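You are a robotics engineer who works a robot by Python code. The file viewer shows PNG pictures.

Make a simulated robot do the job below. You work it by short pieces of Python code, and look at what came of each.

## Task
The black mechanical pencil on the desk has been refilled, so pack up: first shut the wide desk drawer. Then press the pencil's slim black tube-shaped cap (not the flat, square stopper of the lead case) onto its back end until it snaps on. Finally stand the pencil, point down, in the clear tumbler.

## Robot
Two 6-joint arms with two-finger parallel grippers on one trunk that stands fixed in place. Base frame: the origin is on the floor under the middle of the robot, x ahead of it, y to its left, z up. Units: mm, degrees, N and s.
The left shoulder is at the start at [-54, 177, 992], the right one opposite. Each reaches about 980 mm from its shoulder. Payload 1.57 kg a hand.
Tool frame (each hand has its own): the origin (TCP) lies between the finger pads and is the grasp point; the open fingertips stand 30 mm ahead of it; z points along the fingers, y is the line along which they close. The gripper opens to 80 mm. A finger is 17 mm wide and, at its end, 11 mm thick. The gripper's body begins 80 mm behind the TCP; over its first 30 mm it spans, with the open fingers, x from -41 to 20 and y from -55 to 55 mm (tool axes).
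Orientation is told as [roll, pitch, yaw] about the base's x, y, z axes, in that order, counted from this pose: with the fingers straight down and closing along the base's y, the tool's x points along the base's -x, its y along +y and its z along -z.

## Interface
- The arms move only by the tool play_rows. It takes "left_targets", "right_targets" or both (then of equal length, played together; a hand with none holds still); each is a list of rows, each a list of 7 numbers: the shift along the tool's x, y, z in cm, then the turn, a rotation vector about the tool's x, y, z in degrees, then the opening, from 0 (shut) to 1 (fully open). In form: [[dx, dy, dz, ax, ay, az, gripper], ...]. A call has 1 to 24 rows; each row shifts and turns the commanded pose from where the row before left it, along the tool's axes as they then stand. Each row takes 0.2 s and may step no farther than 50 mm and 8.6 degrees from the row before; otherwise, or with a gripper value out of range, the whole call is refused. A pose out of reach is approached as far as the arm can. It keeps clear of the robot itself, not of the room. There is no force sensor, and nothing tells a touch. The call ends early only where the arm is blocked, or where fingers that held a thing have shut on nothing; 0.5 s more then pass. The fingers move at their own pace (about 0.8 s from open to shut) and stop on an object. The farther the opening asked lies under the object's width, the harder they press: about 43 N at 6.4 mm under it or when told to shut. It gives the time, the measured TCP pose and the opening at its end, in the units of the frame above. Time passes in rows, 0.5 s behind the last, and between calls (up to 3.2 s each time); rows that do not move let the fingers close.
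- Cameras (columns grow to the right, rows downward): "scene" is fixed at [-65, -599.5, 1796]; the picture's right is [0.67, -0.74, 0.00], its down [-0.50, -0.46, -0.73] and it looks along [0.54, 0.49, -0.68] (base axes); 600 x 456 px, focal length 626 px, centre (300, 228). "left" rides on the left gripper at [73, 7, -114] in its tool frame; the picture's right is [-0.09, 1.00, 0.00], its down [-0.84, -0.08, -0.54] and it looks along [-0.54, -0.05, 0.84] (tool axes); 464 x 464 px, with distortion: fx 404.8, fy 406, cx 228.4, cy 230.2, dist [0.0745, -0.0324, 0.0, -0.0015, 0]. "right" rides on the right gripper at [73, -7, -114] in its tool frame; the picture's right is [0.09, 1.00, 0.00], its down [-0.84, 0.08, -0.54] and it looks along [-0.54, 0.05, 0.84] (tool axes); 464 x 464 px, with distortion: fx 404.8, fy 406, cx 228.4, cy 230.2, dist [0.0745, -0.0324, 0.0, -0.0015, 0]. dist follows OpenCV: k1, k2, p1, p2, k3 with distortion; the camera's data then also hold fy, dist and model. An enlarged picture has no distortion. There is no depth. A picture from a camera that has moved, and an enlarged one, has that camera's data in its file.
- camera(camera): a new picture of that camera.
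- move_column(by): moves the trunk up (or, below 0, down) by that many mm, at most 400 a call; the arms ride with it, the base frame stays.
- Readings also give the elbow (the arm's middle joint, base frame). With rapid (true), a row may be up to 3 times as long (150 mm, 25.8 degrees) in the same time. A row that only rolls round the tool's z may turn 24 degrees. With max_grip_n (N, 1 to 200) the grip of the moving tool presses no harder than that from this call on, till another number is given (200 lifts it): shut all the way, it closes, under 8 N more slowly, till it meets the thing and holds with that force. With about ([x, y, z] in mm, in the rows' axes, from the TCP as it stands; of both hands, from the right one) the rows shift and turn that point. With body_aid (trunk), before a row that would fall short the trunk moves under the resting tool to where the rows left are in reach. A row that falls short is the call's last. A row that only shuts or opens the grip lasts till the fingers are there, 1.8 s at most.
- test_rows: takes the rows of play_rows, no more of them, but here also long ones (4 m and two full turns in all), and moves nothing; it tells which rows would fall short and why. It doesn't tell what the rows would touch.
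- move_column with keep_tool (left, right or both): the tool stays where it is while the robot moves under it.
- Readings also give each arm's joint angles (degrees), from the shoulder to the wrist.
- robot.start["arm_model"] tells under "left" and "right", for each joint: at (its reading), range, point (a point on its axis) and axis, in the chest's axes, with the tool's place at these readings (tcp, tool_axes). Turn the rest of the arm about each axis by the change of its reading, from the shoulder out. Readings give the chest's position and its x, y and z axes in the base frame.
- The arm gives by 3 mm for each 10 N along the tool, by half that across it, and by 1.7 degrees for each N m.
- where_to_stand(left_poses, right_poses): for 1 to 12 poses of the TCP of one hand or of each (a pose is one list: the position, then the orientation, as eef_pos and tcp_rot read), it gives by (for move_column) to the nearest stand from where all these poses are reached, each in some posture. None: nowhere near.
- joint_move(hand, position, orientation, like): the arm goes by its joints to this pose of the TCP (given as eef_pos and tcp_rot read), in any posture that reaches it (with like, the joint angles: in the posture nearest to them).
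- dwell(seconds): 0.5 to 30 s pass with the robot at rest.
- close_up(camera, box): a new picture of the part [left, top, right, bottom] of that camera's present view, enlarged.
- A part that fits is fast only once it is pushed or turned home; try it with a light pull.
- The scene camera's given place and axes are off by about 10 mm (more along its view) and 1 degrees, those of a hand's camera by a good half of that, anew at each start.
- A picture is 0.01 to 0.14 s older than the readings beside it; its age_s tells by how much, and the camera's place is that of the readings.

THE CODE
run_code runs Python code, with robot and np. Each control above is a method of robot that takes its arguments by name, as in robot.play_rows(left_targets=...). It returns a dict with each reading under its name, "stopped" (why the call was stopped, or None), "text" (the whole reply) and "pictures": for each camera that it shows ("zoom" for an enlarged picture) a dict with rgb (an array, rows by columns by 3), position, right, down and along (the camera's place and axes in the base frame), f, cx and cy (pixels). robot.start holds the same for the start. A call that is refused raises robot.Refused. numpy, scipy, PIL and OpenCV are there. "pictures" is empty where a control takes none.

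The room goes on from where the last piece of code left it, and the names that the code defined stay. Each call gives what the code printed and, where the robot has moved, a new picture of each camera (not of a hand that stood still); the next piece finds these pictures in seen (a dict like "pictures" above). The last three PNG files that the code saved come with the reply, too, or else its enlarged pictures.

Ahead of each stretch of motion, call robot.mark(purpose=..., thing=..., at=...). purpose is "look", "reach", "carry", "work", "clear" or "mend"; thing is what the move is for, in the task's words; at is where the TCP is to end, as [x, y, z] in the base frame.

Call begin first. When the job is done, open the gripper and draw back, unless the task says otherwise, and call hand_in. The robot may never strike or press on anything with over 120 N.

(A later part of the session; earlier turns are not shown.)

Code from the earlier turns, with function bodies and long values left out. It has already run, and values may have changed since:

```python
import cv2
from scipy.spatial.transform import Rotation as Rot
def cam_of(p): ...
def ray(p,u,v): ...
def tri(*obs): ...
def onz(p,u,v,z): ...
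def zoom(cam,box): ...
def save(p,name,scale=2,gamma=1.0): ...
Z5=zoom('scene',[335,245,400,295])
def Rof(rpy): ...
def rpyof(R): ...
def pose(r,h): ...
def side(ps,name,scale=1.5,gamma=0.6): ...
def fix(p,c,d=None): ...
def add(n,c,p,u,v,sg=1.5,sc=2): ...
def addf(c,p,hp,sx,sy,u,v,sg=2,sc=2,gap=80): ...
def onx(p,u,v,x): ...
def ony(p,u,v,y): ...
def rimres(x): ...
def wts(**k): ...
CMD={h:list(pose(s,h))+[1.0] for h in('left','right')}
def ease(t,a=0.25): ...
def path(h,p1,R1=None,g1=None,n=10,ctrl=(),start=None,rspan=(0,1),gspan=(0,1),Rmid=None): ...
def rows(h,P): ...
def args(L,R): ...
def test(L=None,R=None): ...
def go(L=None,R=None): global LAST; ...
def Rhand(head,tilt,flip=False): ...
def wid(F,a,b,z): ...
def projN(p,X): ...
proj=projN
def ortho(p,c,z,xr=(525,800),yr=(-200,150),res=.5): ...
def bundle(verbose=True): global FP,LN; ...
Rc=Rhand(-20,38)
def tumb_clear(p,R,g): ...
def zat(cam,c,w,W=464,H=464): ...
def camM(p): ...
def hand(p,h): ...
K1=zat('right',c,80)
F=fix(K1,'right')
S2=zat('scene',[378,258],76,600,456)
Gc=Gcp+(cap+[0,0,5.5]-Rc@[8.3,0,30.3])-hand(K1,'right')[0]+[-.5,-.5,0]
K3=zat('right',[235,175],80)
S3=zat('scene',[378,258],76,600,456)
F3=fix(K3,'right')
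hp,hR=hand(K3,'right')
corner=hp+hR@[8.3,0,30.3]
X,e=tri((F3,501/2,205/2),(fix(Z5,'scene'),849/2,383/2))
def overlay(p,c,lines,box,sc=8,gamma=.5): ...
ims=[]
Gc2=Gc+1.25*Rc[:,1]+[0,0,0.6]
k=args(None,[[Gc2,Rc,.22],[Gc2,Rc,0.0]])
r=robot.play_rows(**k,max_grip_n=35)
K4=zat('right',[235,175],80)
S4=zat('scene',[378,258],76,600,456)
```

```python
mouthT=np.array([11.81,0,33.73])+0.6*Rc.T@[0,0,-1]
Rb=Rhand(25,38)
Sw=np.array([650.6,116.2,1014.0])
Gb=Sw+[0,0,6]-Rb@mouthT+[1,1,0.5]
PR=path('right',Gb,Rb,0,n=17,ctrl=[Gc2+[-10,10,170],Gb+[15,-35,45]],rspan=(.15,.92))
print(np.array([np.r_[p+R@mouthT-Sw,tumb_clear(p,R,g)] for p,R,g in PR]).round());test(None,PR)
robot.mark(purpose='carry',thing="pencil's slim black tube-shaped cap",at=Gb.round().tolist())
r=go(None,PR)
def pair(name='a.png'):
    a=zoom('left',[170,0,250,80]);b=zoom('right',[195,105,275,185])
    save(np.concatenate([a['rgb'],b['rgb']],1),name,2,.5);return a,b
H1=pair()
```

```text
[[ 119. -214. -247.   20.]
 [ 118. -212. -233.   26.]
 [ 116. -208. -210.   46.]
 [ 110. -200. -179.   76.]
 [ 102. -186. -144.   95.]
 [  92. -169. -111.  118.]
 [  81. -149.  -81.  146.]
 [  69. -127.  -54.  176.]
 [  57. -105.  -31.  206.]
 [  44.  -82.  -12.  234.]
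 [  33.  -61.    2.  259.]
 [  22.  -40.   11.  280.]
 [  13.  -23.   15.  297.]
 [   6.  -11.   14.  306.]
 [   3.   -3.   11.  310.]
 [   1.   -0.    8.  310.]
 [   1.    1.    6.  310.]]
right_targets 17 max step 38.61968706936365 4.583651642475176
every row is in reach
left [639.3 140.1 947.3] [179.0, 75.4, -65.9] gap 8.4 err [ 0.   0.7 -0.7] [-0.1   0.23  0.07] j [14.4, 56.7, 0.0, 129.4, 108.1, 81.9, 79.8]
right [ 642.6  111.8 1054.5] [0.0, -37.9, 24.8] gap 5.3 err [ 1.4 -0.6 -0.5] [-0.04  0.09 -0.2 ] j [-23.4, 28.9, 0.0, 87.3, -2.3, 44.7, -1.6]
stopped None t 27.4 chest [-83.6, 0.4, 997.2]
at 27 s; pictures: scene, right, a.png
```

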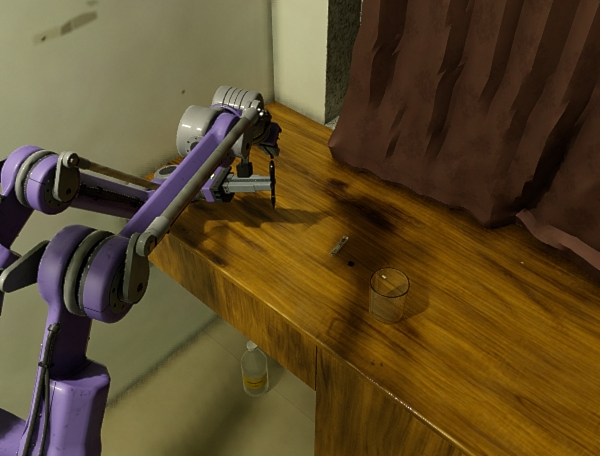

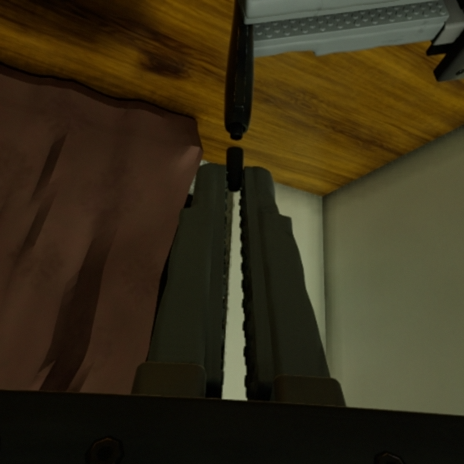

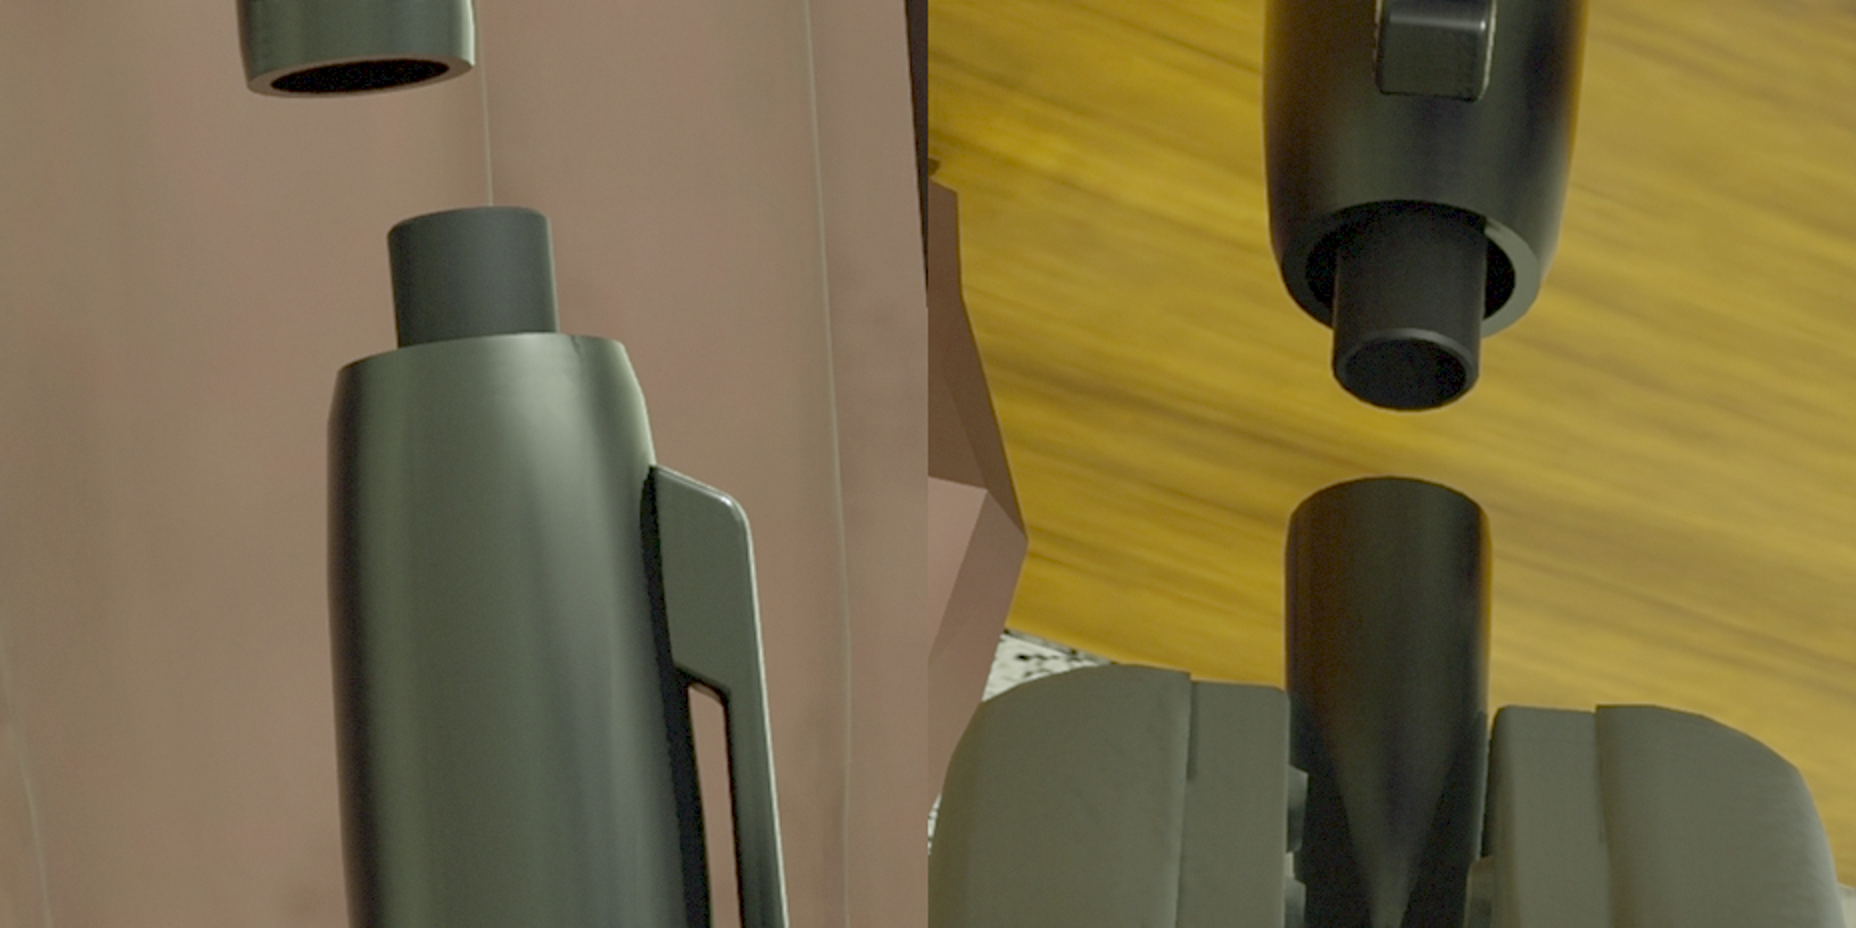

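```python
H1=pair();FL,FR=fix(H1[0],'left'),fix(H1[1],'right')
K5=zoom('right',[195,125,275,205]);K6=zoom('right',[160,0,310,150]);side([K5,K6],'b.png',2,.5)
def st(l,r_): return tri((FL,l[0]/2,l[1]/2),(FR,(r_[0]-928)/2,r_[1]/2))
def tri2(l,r_):
    A=np.zeros((3,3));b=np.zeros(3)
    for p,u_,v_ in((FL,l[0]/2,l[1]/2),(FR,(r_[0]-928)/2,r_[1]/2)):
        o,d=ray(p,u_,v_);M=np.eye(3)-np.outer(d,d);A+=M;b+=M@o
    return np.linalg.solve(A,b)
print(st((468,221),(1406,370)),st((360.5,77),(1388,522)),st((481,358),(1411,270)))
Xs,Xc=tri2((468,221),(1406,370)),tri2((360.5,77),(1388,522));print(Xs-Xc)
for nm,Fp in(('L',FL),('R',FR),('K6',fix(K6,'right')),('K5',fix(K5,'right'))): print(nm,[proj(Fp,Xs+[0,0,k])*2 for k in(-45,-20,0,20)])
print([proj(fix(K5,'right'),Xc+[0,0,k])*2 for k in(0,16,18)])
```

```text
(array([ 651.9,  115.4, 1014.2]), [0.7, 0.7]) (array([ 654.6,  116.4, 1018.6]), [0.6, 0.6]) (array([ 651.9,  115.4, 1010.3]), [0.6, 0.6])
[-2.71 -1.04 -4.33]
L [array([ 589.33, 1662.21]), array([517.5 , 883.03]), array([454.68, 201.57]), array([ 386.42, -538.83])]
R [array([ 533.69, -682.03]), array([ 503.09, -131.38]), array([476.35, 350.01]), array([447.3, 872.8])]
K6 [array([501.3, 271.9]), array([484.93, 566.58]), array([470.61, 824.19]), array([ 455.07, 1103.96])]
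K5 [array([ 533.69, -911.83]), array([ 503.09, -361.18]), array([476.35, 120.21]), array([447.3, 643. ])]
[array([457.8 , 273.41]), array([434.32, 689.91]), array([431.28, 743.97])]
at 27 s; pictures: a.png, b.png
```

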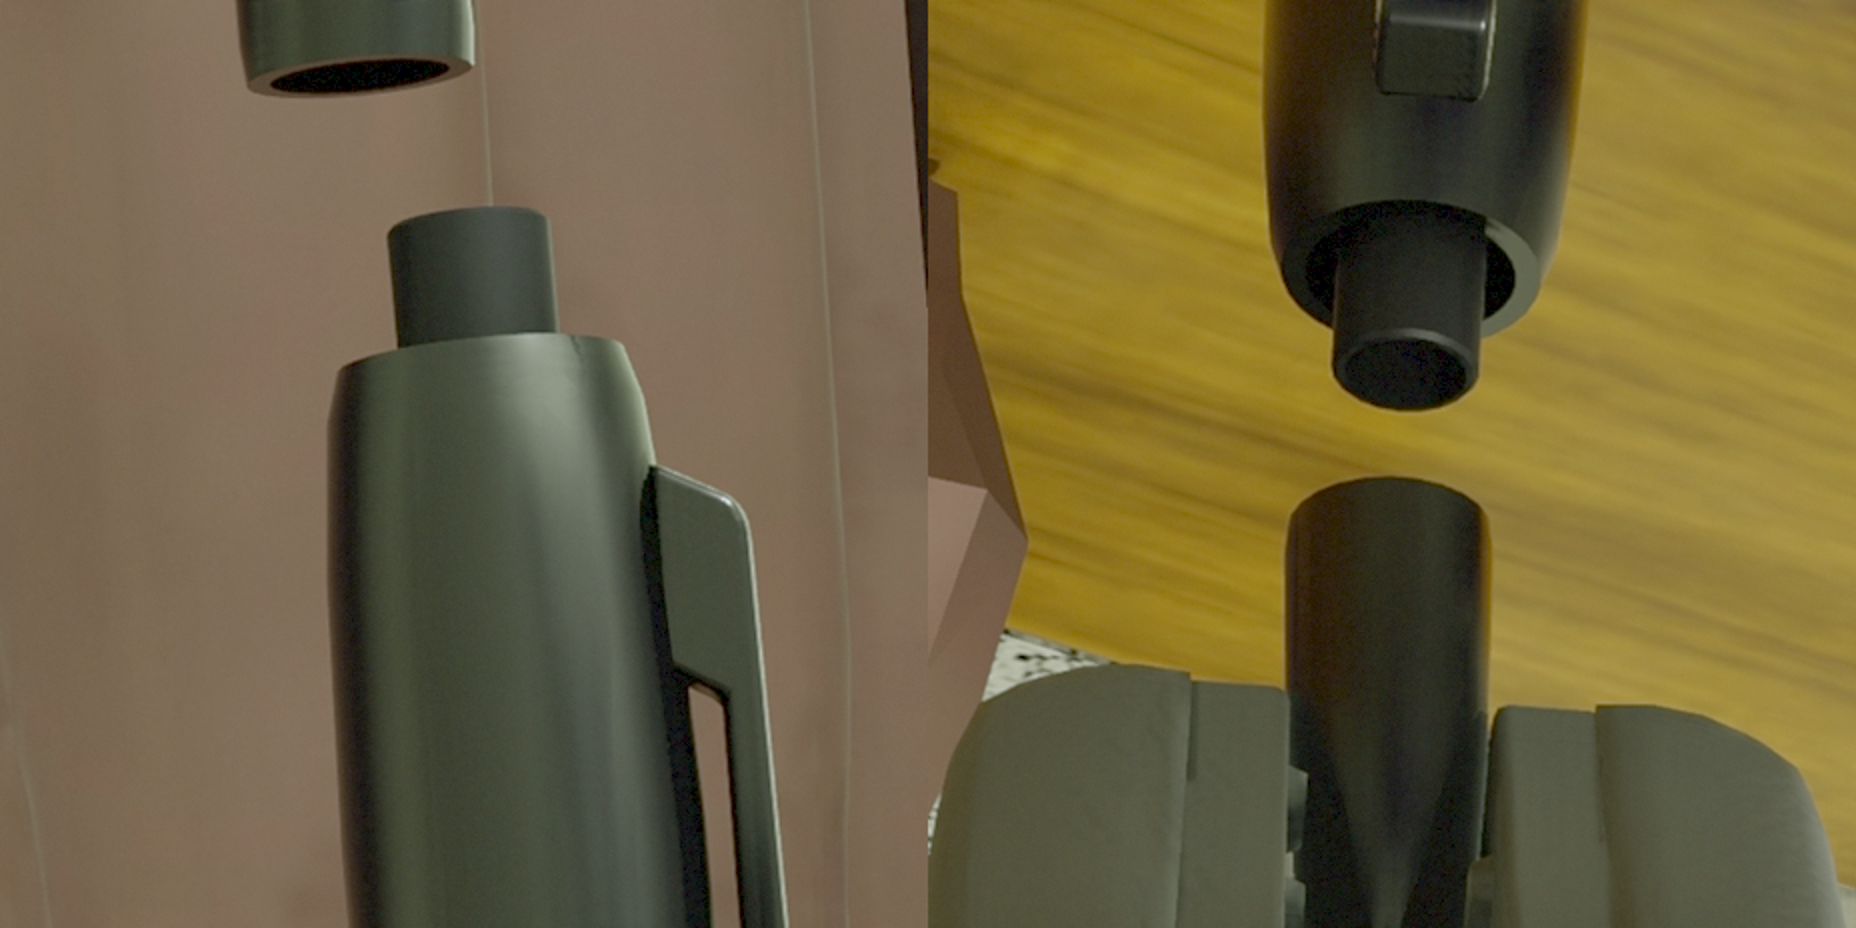

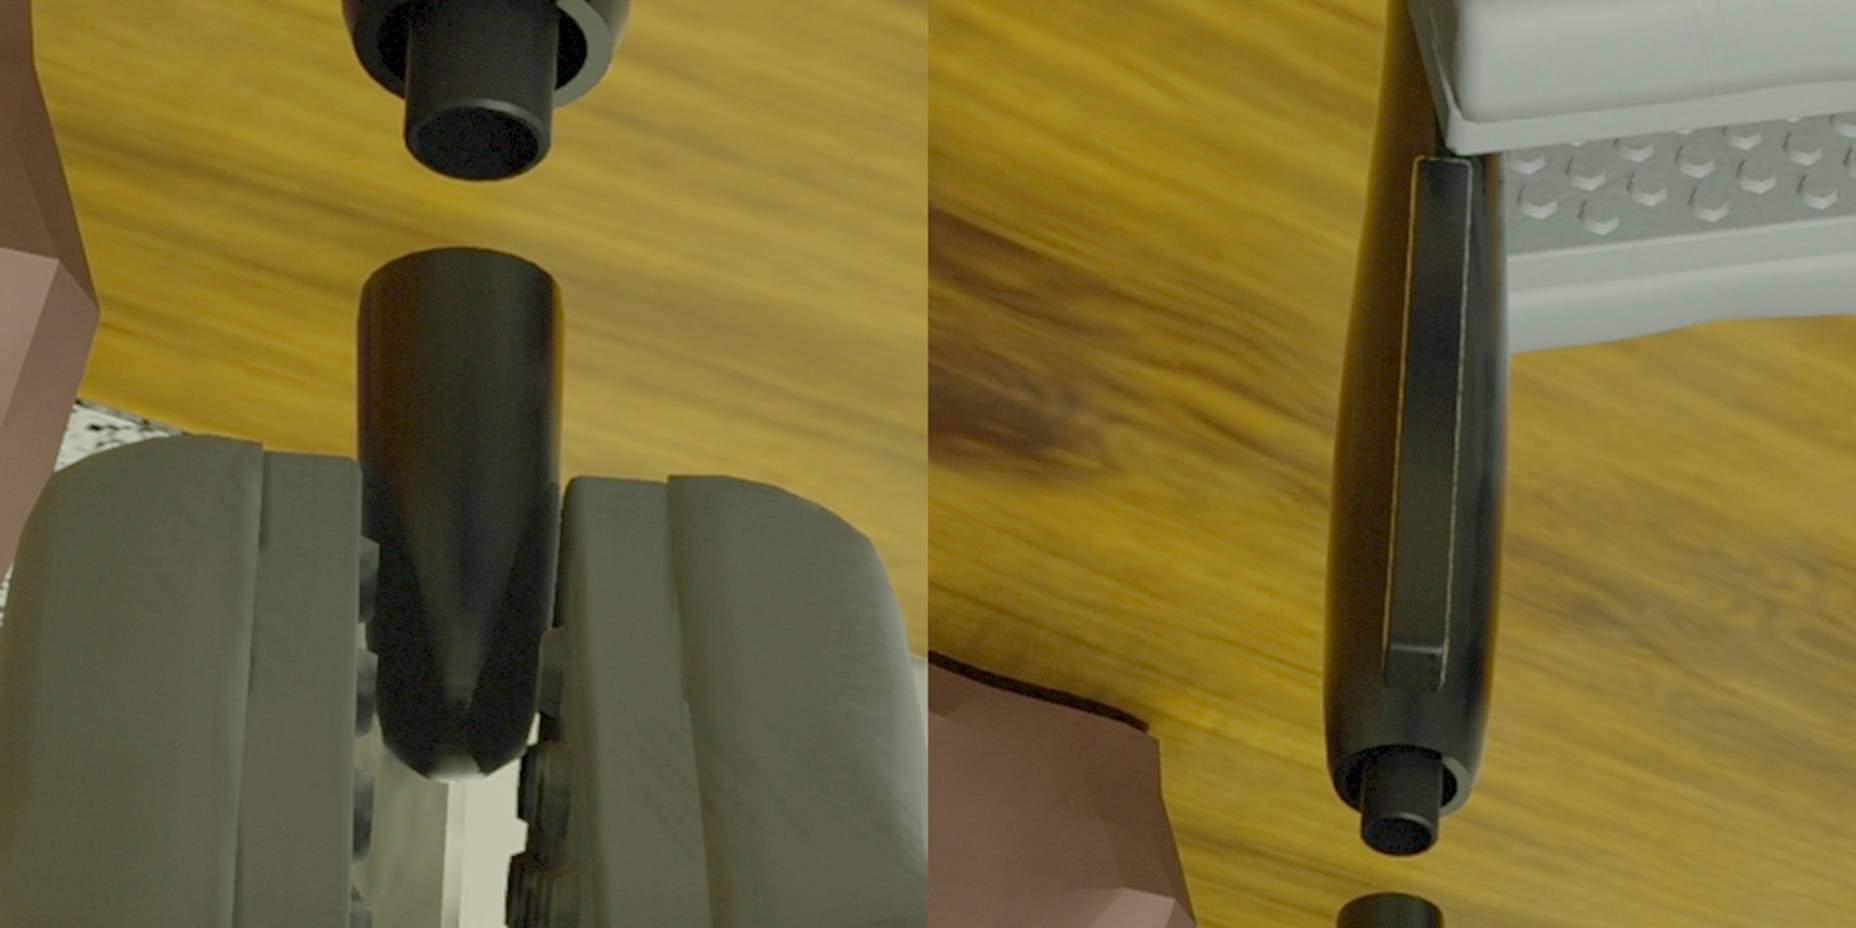

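```python
hv=np.array([np.cos(np.radians(25)),np.sin(np.radians(25)),0])
Rb2=Rot.from_rotvec(2.3*hv,degrees=True).as_matrix()@Rb
M_=Gb+Rb@mouthT+[-2.71,-1.04,-2.8]
Gb2=M_-Rb2@mouthT
robot.mark(purpose='carry',thing="pencil's slim black tube-shaped cap",at=Gb2.round().tolist())
r=go(None,path('right',Gb2,Rb2,0,n=3))
```

```text
left [639.3 140.2 947.2] [179.0, 75.4, -65.9] gap 8.4 err [ 0.   0.8 -0.8] [-0.1   0.23  0.07] j [14.4, 56.7, 0.0, 129.4, 108.1, 81.9, 79.8]
right [ 639.2  110.  1050.9] [2.8, -37.7, 23.1] gap 5.3 err [ 0.1 -0.1 -1.2] [-0.19  0.21 -0.18] j [-22.7, 28.4, 0.0, 88.1, 1.0, 44.9, -3.1]
stopped None t 28.3 chest [-83.6, 0.4, 997.2]
at 28 s; pictures: scene, right
```

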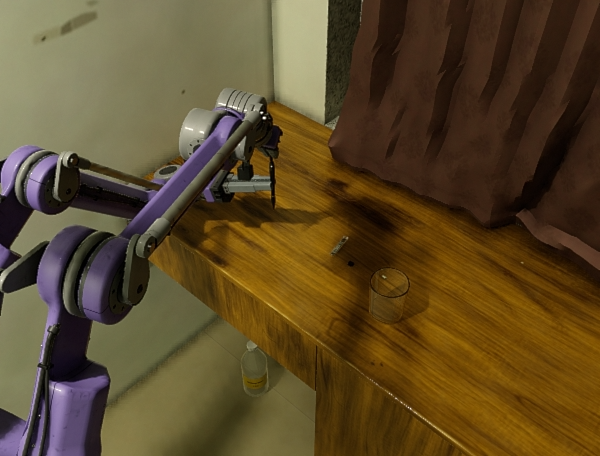

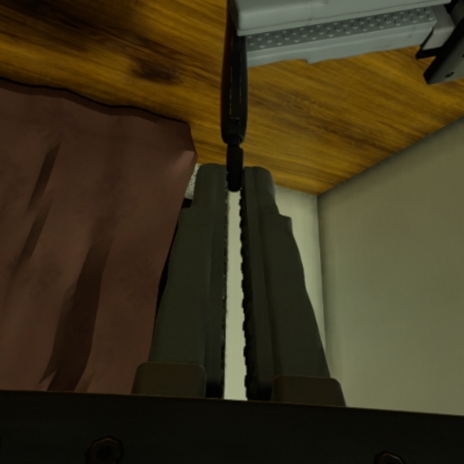

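```python
H2=pair();FL,FR=fix(H2[0],'left'),fix(H2[1],'right')
```

```text
at 28 s; pictures: a.png
```

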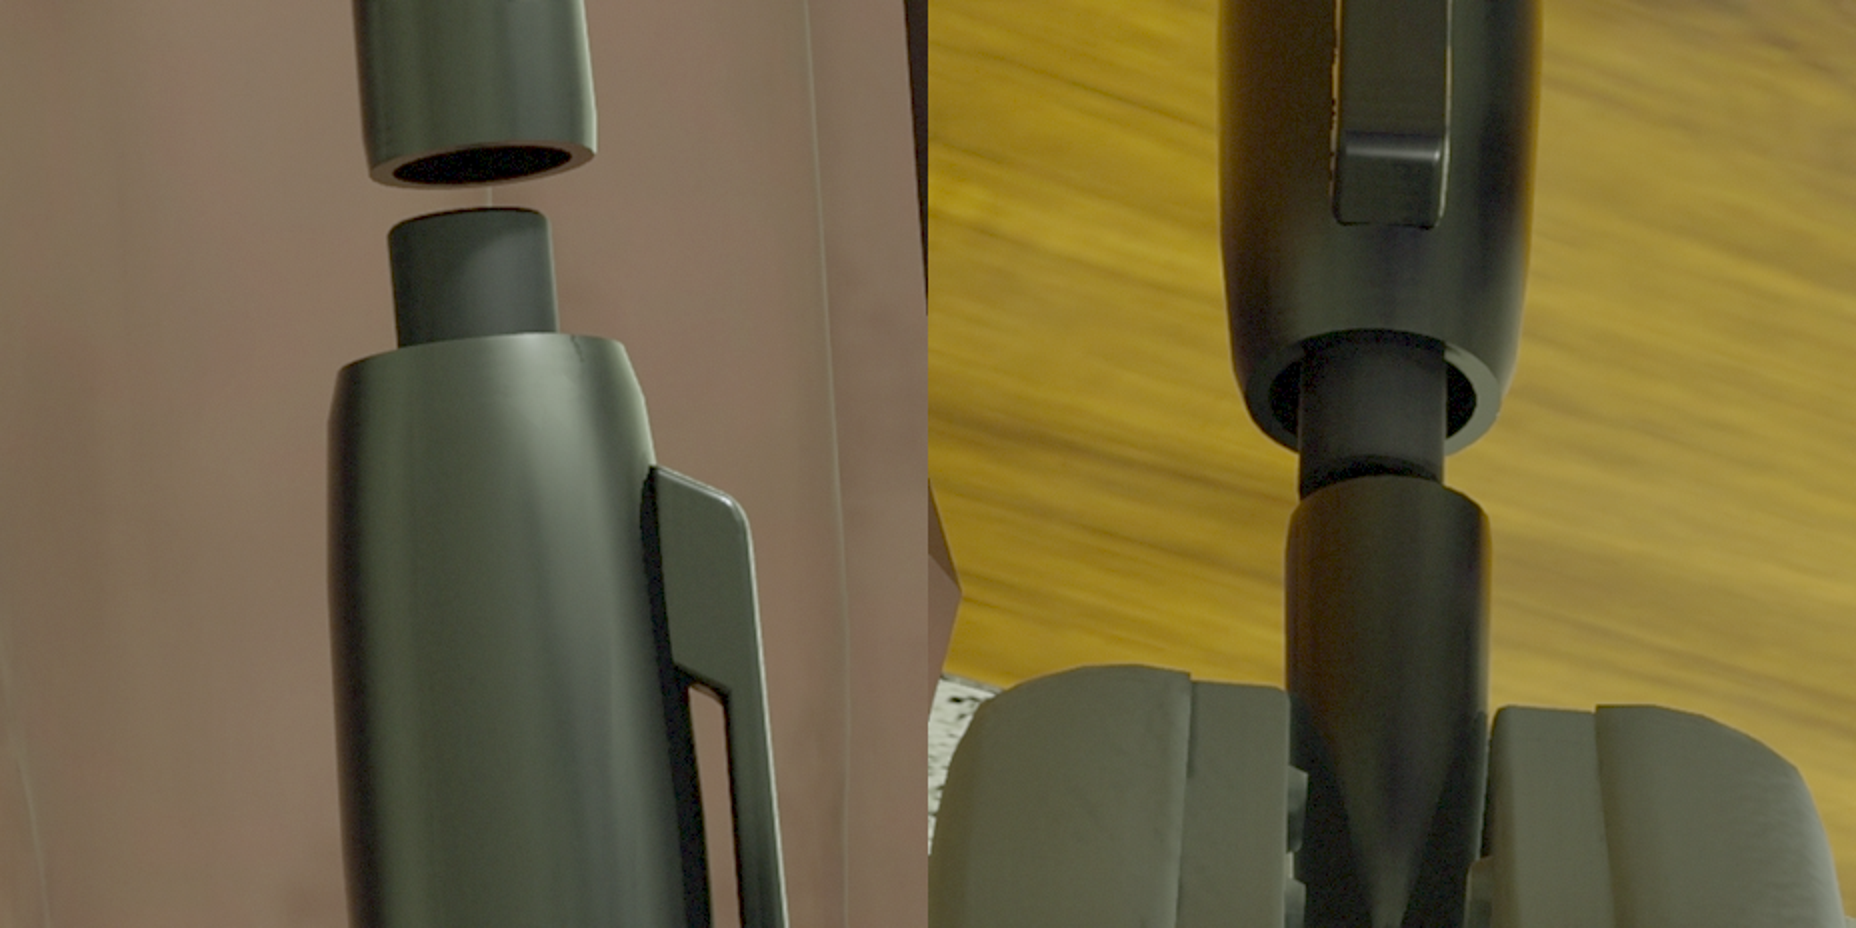

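```python
Xs,Xc=tri2((468.5,221),(1371,497)),tri2((483,165),(1388,522));d=Xs-Xc;print(d)
def nudge(d,n=2):
    p,R_,g=CMD['right'];return go(None,path('right',p+np.array(d),R_,g,n=n))
r=nudge([d[0],d[1],-0.9])
H3=pair();FL,FR=fix(H3[0],'left'),fix(H3[1],'right')
```

```text
[ 0.83 -0.24 -1.39]
left [639.3 140.1 947.2] [179.0, 75.4, -65.9] gap 8.4 err [ 0.   0.7 -0.8] [-0.1   0.23  0.07] j [14.4, 56.7, 0.0, 129.4, 108.1, 81.9, 79.8]
right [ 639.1  108.3 1049.7] [2.9, -37.8, 23.2] gap 5.3 err [-0.8 -1.5 -1.5] [-0.08  0.15 -0.02] j [-22.6, 28.5, 0.0, 88.2, 1.1, 44.9, -3.2]
stopped None t 28.9 chest [-83.6, 0.4, 997.2]
at 29 s; pictures: scene, a.png
```

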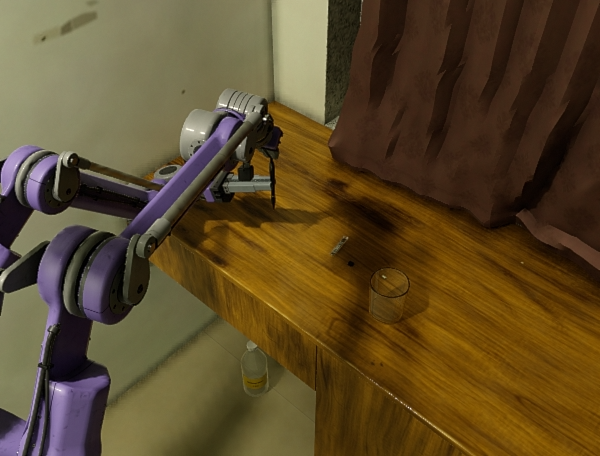

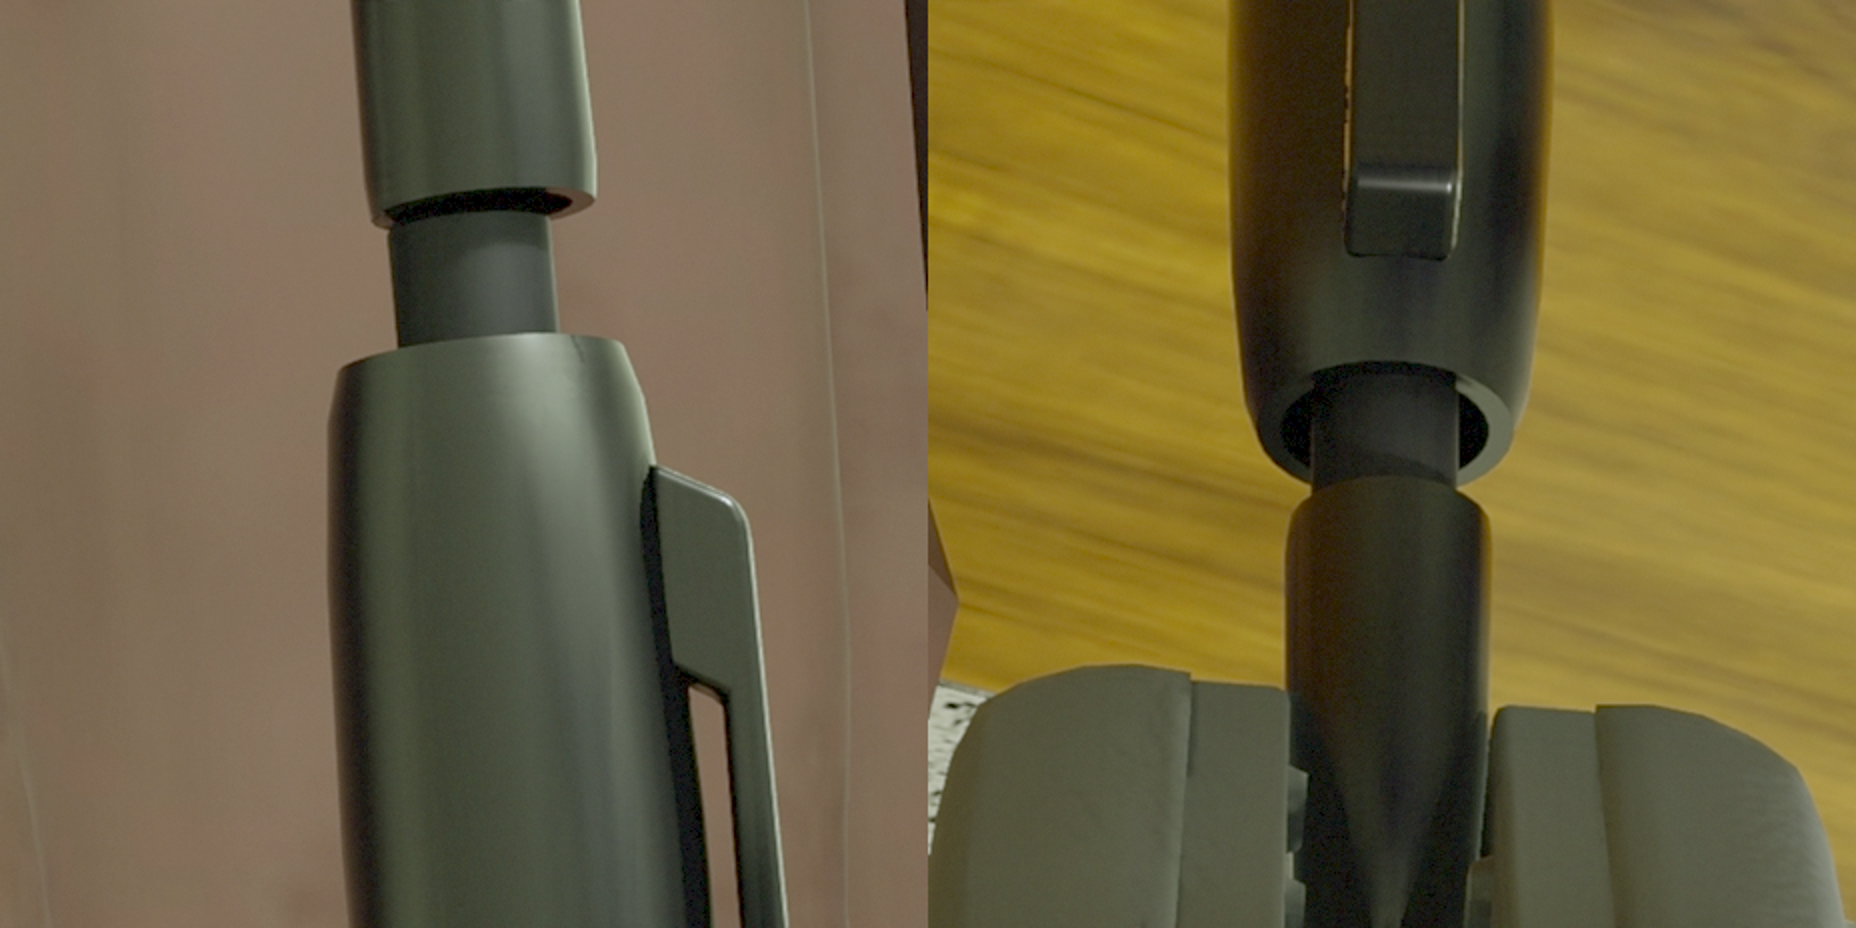

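```python
H3=pair();FL,FR=fix(H3[0],'left'),fix(H3[1],'right')
```

```text
at 29 s; pictures: a.png
```

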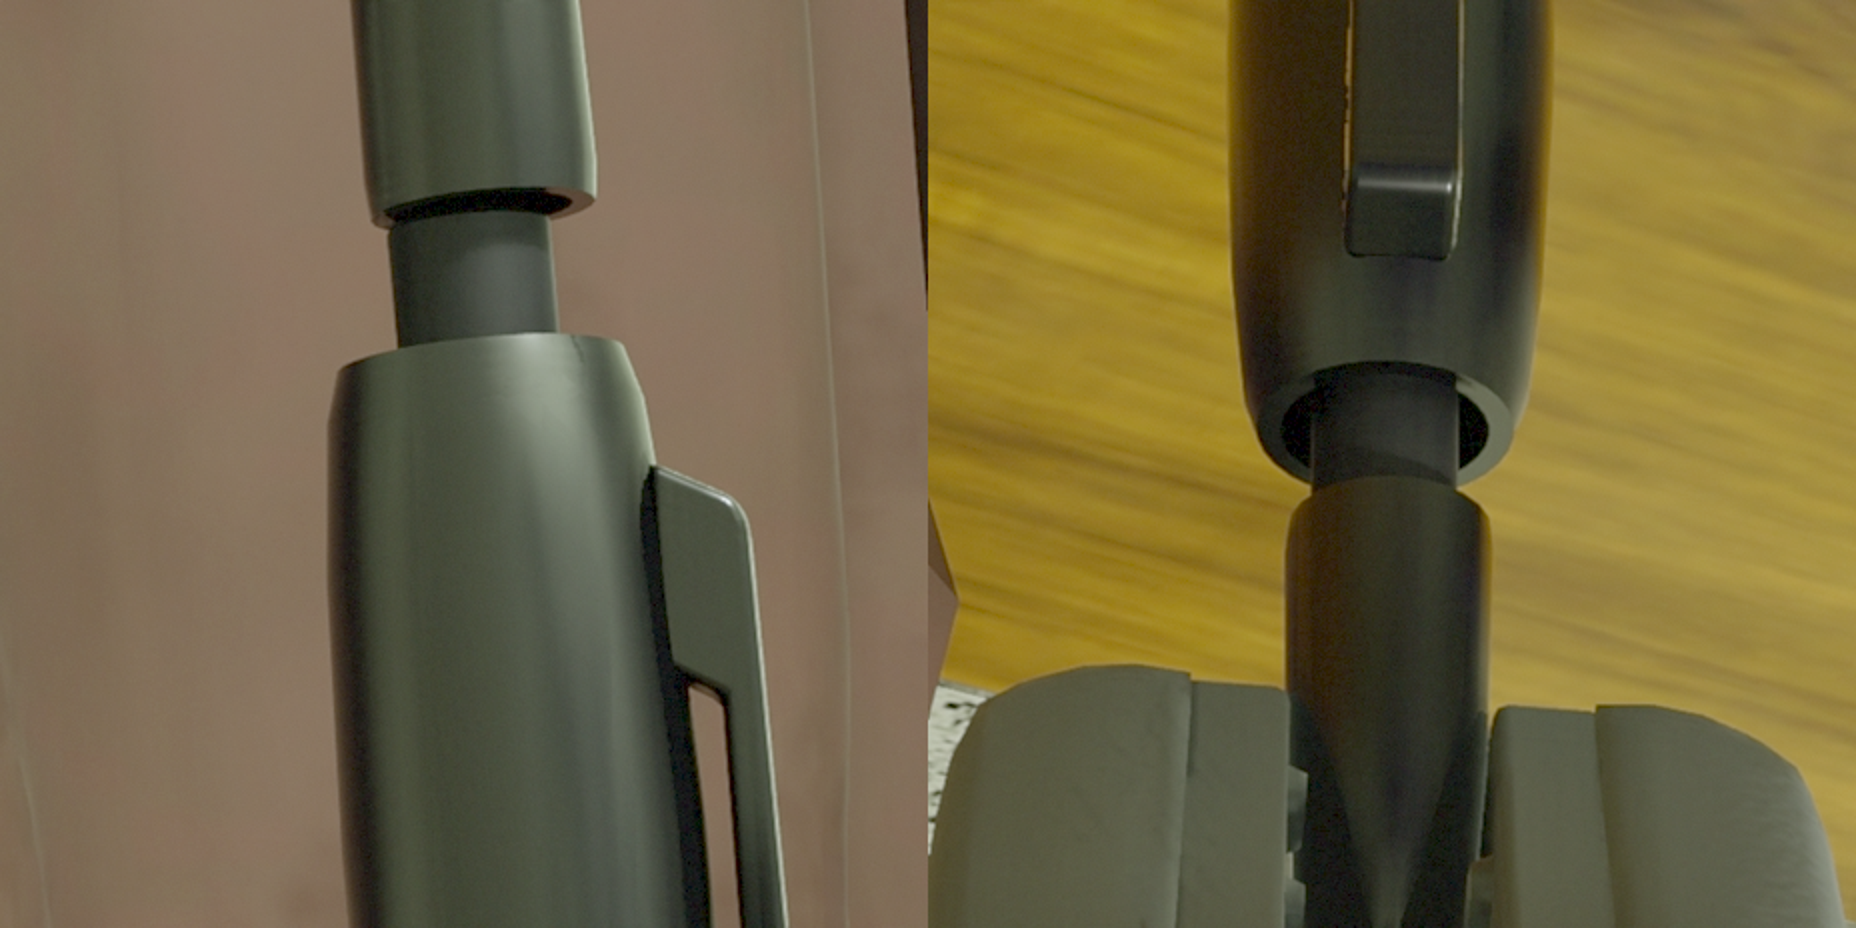

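```python
yv=np.cross([0,0,1],hv)
r=nudge(0.55*hv-0.12*yv,n=1)
H4=pair()
```

```text
left [639.3 140.1 947.2] [179.0, 75.4, -65.9] gap 8.4 err [ 0.   0.7 -0.8] [-0.1   0.23  0.07] j [14.4, 56.7, 0.0, 129.4, 108.1, 81.9, 79.8]
right [ 641.3  109.  1050.7] [2.9, -37.8, 23.2] gap 5.3 err [ 0.8 -0.9 -0.5] [-0.08  0.15 -0.02] j [-22.6, 28.7, 0.0, 88.1, 1.0, 44.9, -3.2]
stopped None t 29.3 chest [-83.6, 0.4, 997.2]
at 29 s; pictures: scene, a.png
```

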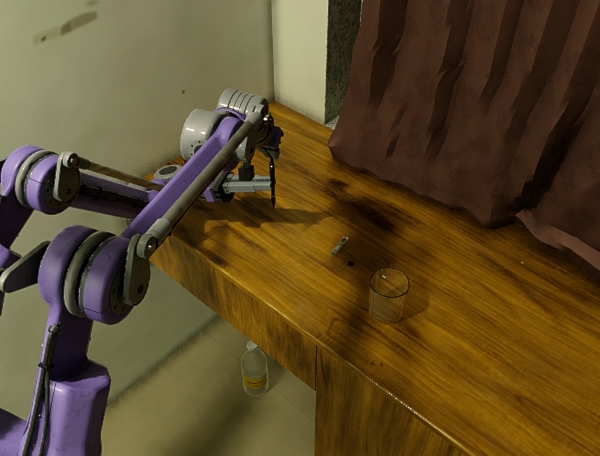

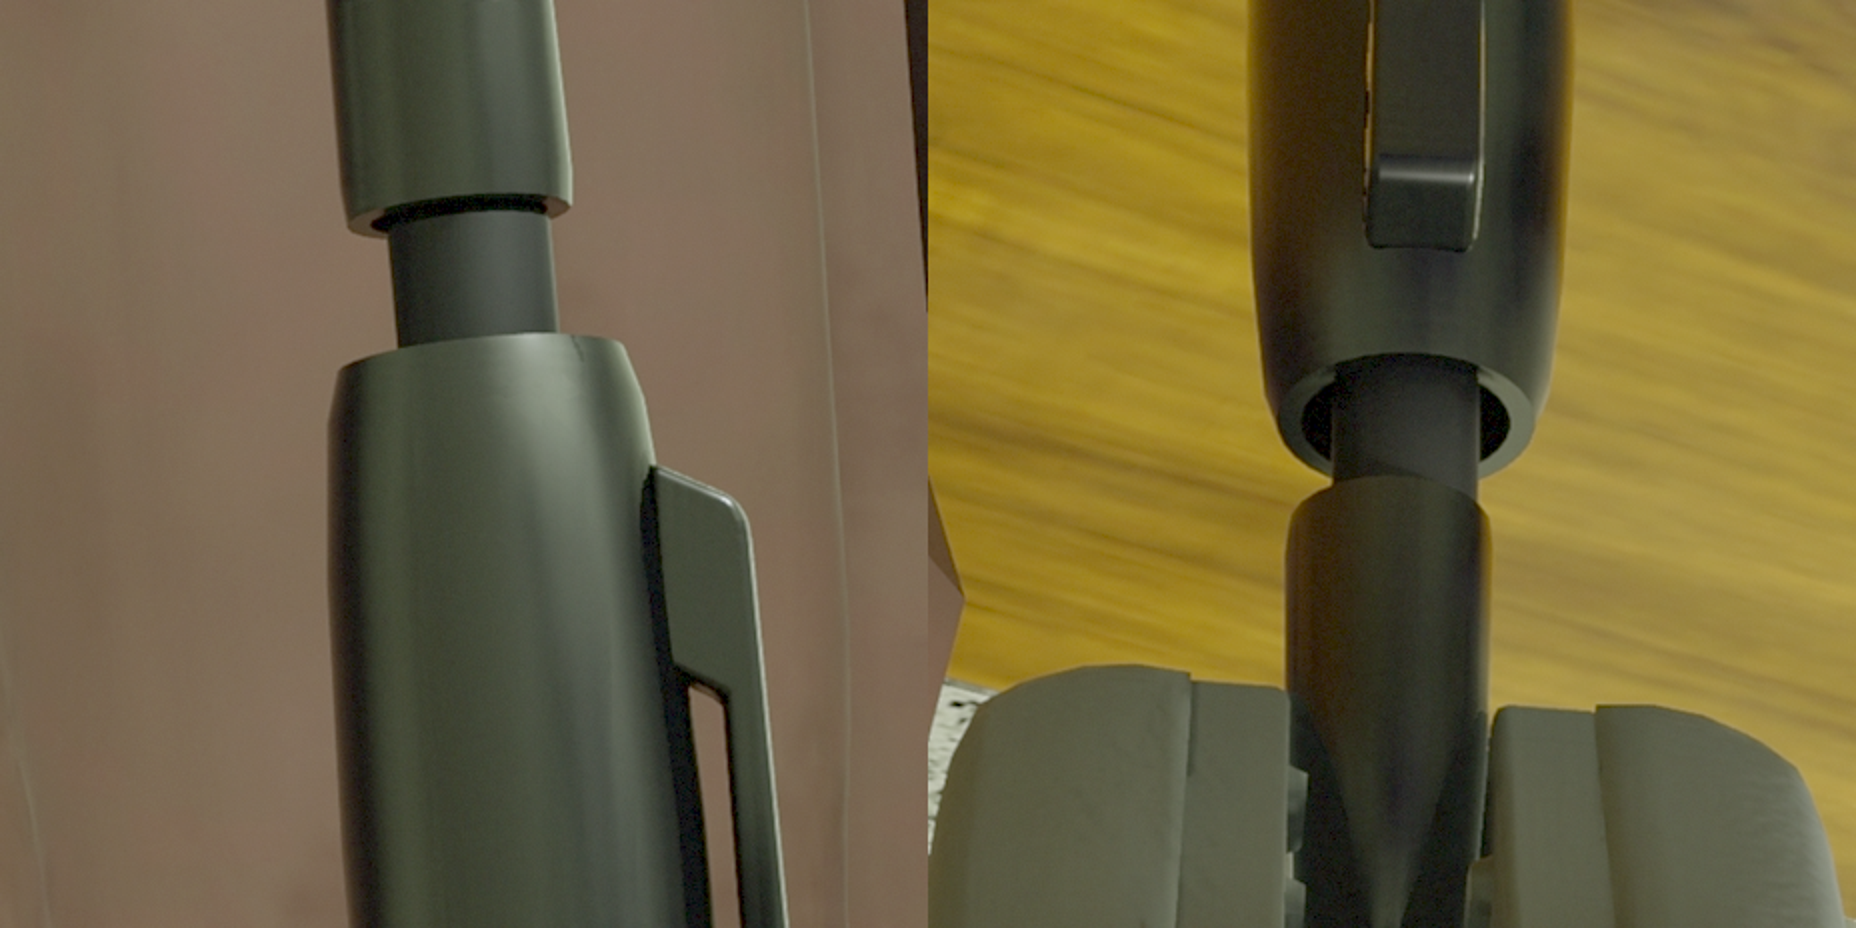

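```python
p,R_,g=CMD['right'];p1=p-0.1*hv+0.35*yv
robot.mark(purpose='work',thing="pencil's slim black tube-shaped cap",at=(p1-[0,0,2]).round().tolist())
r=go(None,[[p1,R_,0],[p1-[0,0,.7],R_,0],[p1-[0,0,2],R_,0]])
zc0=p1[2]-0.15
H5=pair()
```

```text
left [639.4 140.1 947.2] [178.9, 75.4, -65.9] gap 8.4 err [ 0.1  0.7 -0.8] [-0.12  0.25  0.16] j [14.4, 56.7, 0.0, 129.5, 108.1, 81.9, 79.8]
right [ 641.2  109.6 1048. ] [2.9, -37.8, 23.2] gap 5.3 err [ 1.  -0.6 -1.2] [-0.08  0.15 -0.02] j [-22.6, 28.7, 0.0, 88.5, 1.0, 44.9, -3.1]
stopped None t 30.4 chest [-83.6, 0.4, 997.3]
at 30 s; pictures: scene, a.png
```

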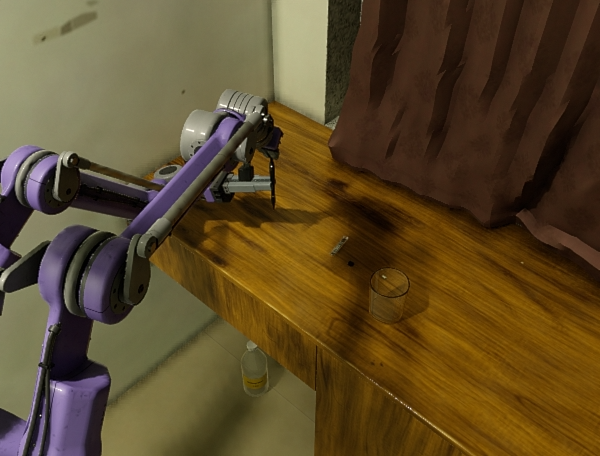

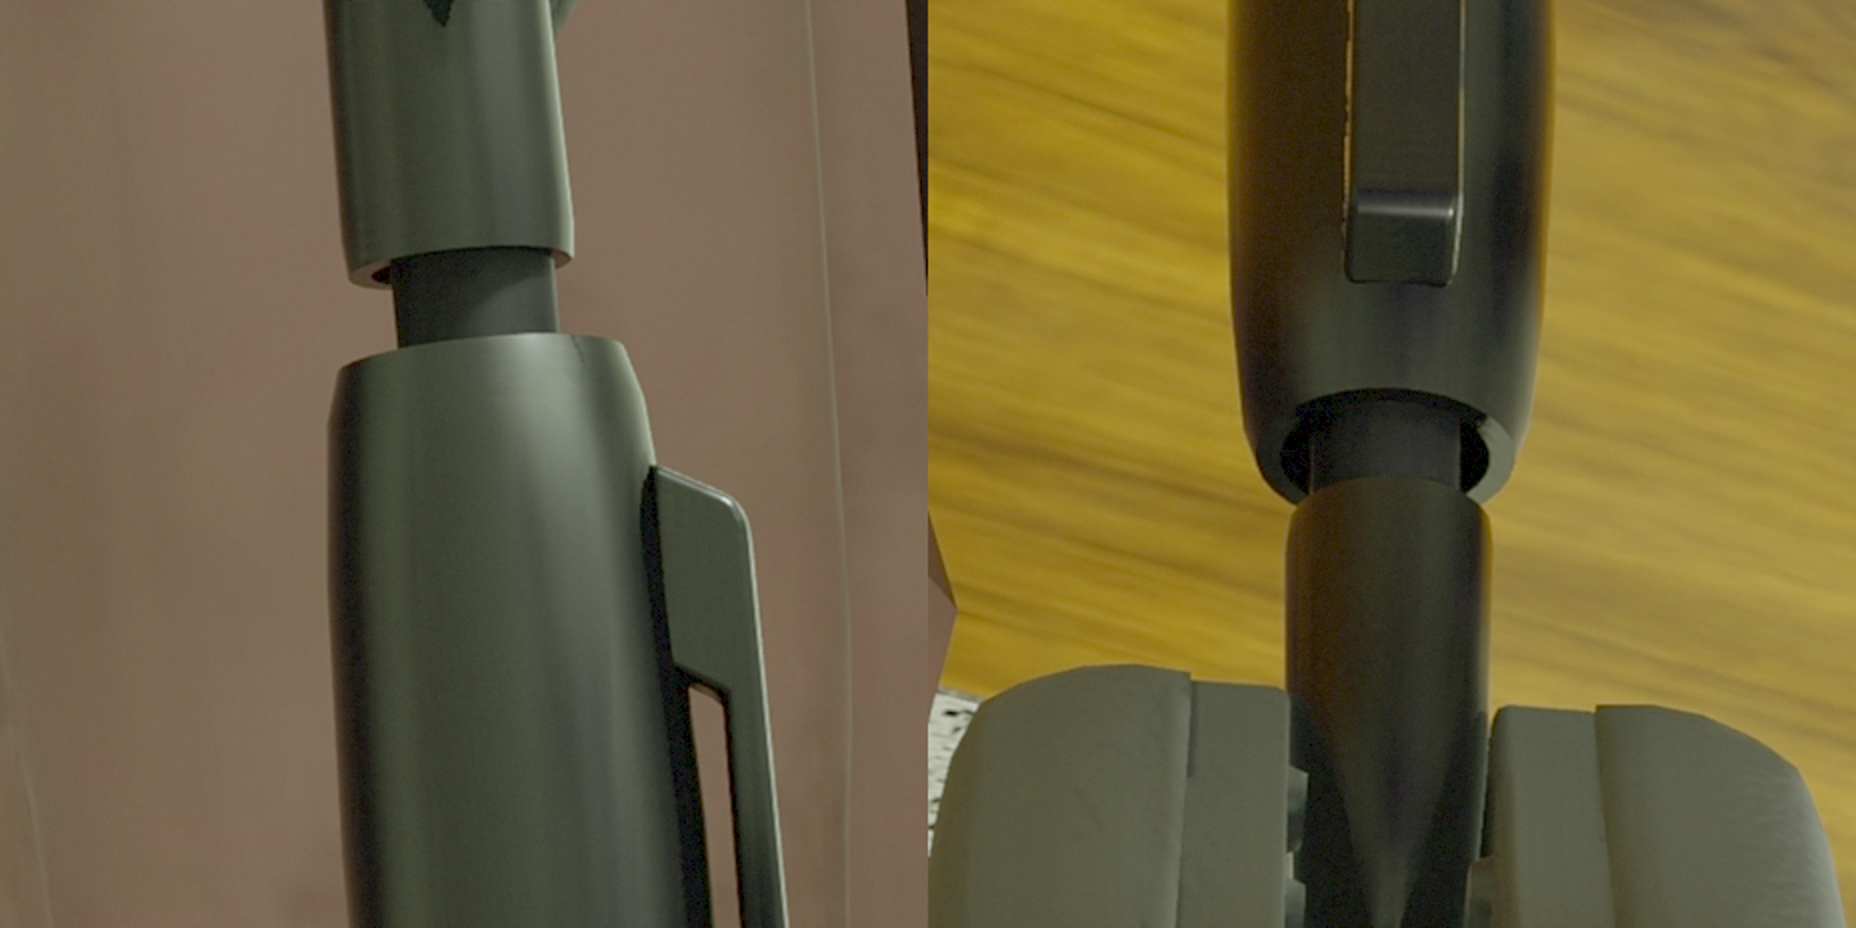

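```python
robot.mark(purpose='work',thing="pencil's slim black tube-shaped cap",at=(CMD['right'][0]-[0,0,4]).round().tolist())
r=nudge(-0.3*hv+[0,0,-4],n=3)
H6=pair()
```

```text
left [639.  140.3 947. ] [179.3, 75.5, -65.6] gap 8.4 err [-0.3  0.9 -1. ] [0.02 0.2  0.08] j [14.4, 56.6, 0.0, 129.4, 107.9, 81.9, 79.8]
right [ 640.3  109.3 1045.9] [2.9, -37.9, 23.2] gap 5.3 err [ 0.3 -0.8  0.7] [-0.04  0.05 -0.02] j [-22.6, 28.5, 0.0, 89.2, 1.0, 44.7, -3.2]
stopped None t 31.3 chest [-83.6, 0.4, 997.3]
at 31 s; pictures: scene, a.png
```

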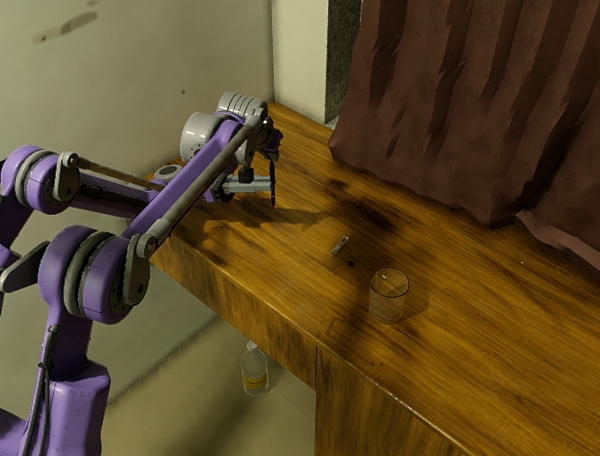

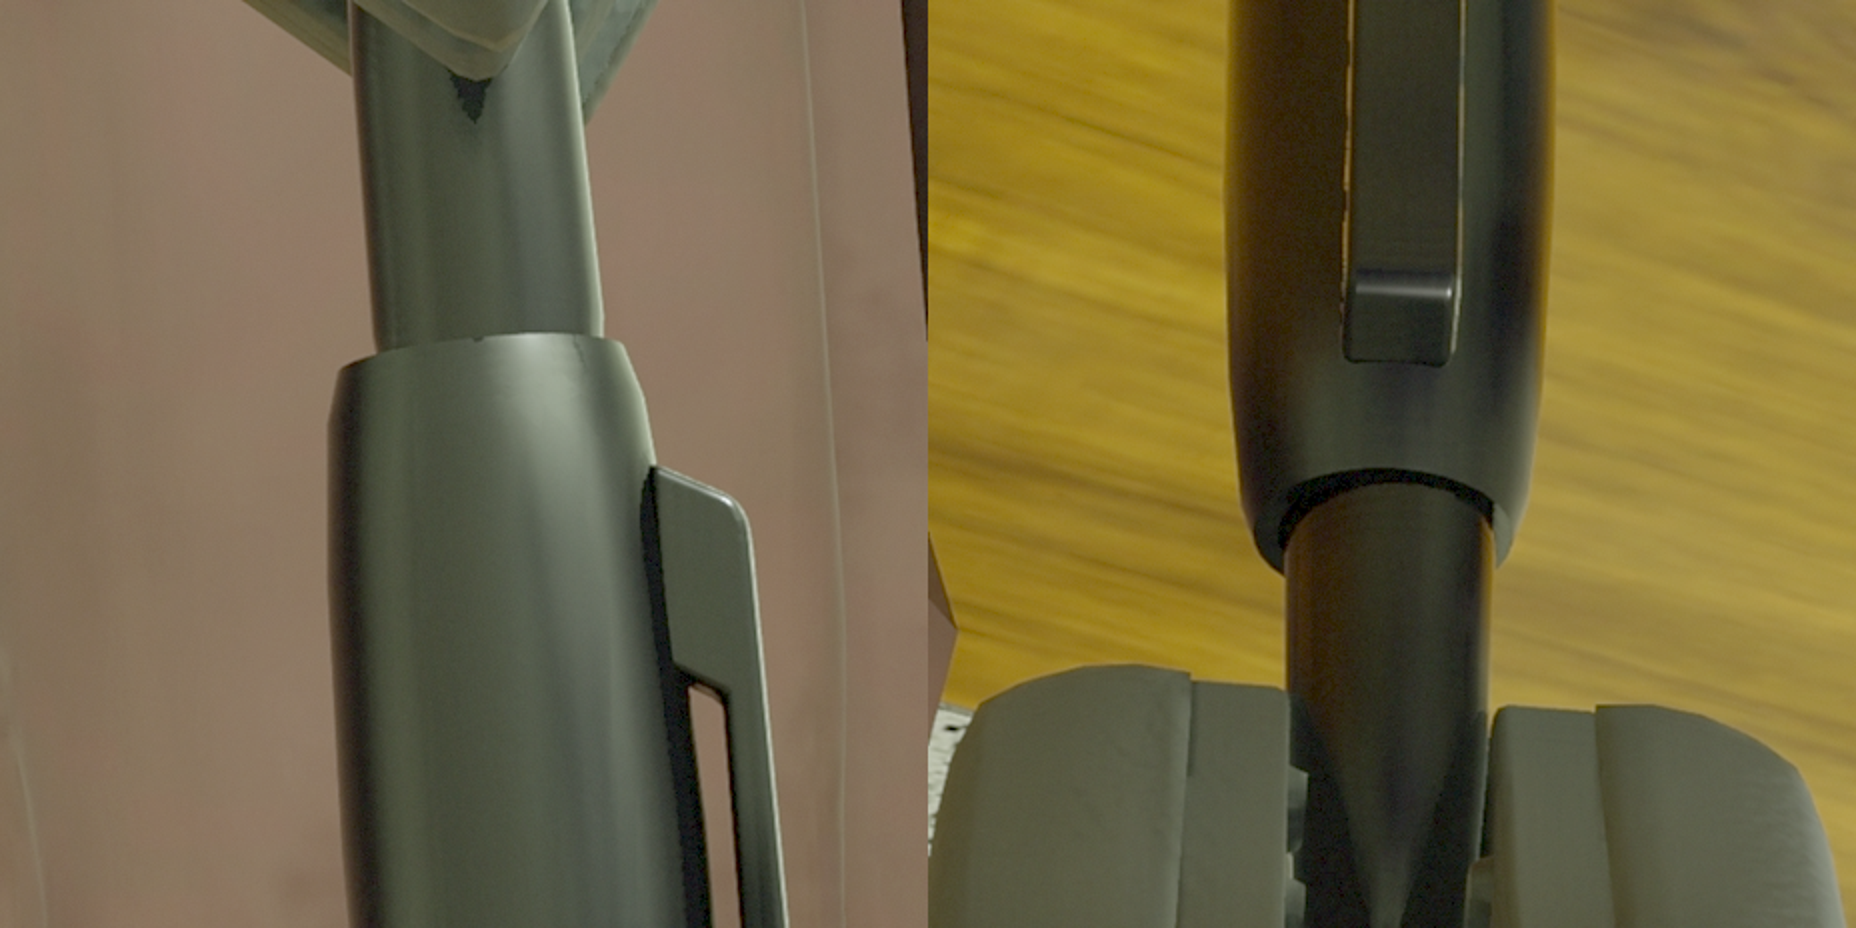

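```python
robot.mark(purpose='work',thing="pencil's slim black tube-shaped cap",at=(CMD['right'][0]-[0,0,3]).round().tolist())
r=nudge(0.3*hv+[0,0,-3],n=3)
H7=pair()
```

```text
left [640.4 140.2 946.6] [179.0, 75.8, -65.8] gap 8.4 err [ 1.1  0.8 -1.4] [0.26 0.39 0.17] j [14.4, 56.6, 0.0, 129.4, 107.7, 81.9, 79.9]
right [ 639.5  108.2 1044.9] [2.8, -38.0, 23.0] gap 5.1 err [-0.7 -2.   2.7] [-0.07 -0.07 -0.28] j [-22.6, 28.5, 0.0, 89.4, 1.1, 44.6, -3.2]
stopped None t 32.4 chest [-83.6, 0.4, 997.2]
at 32 s; pictures: scene, a.png
```

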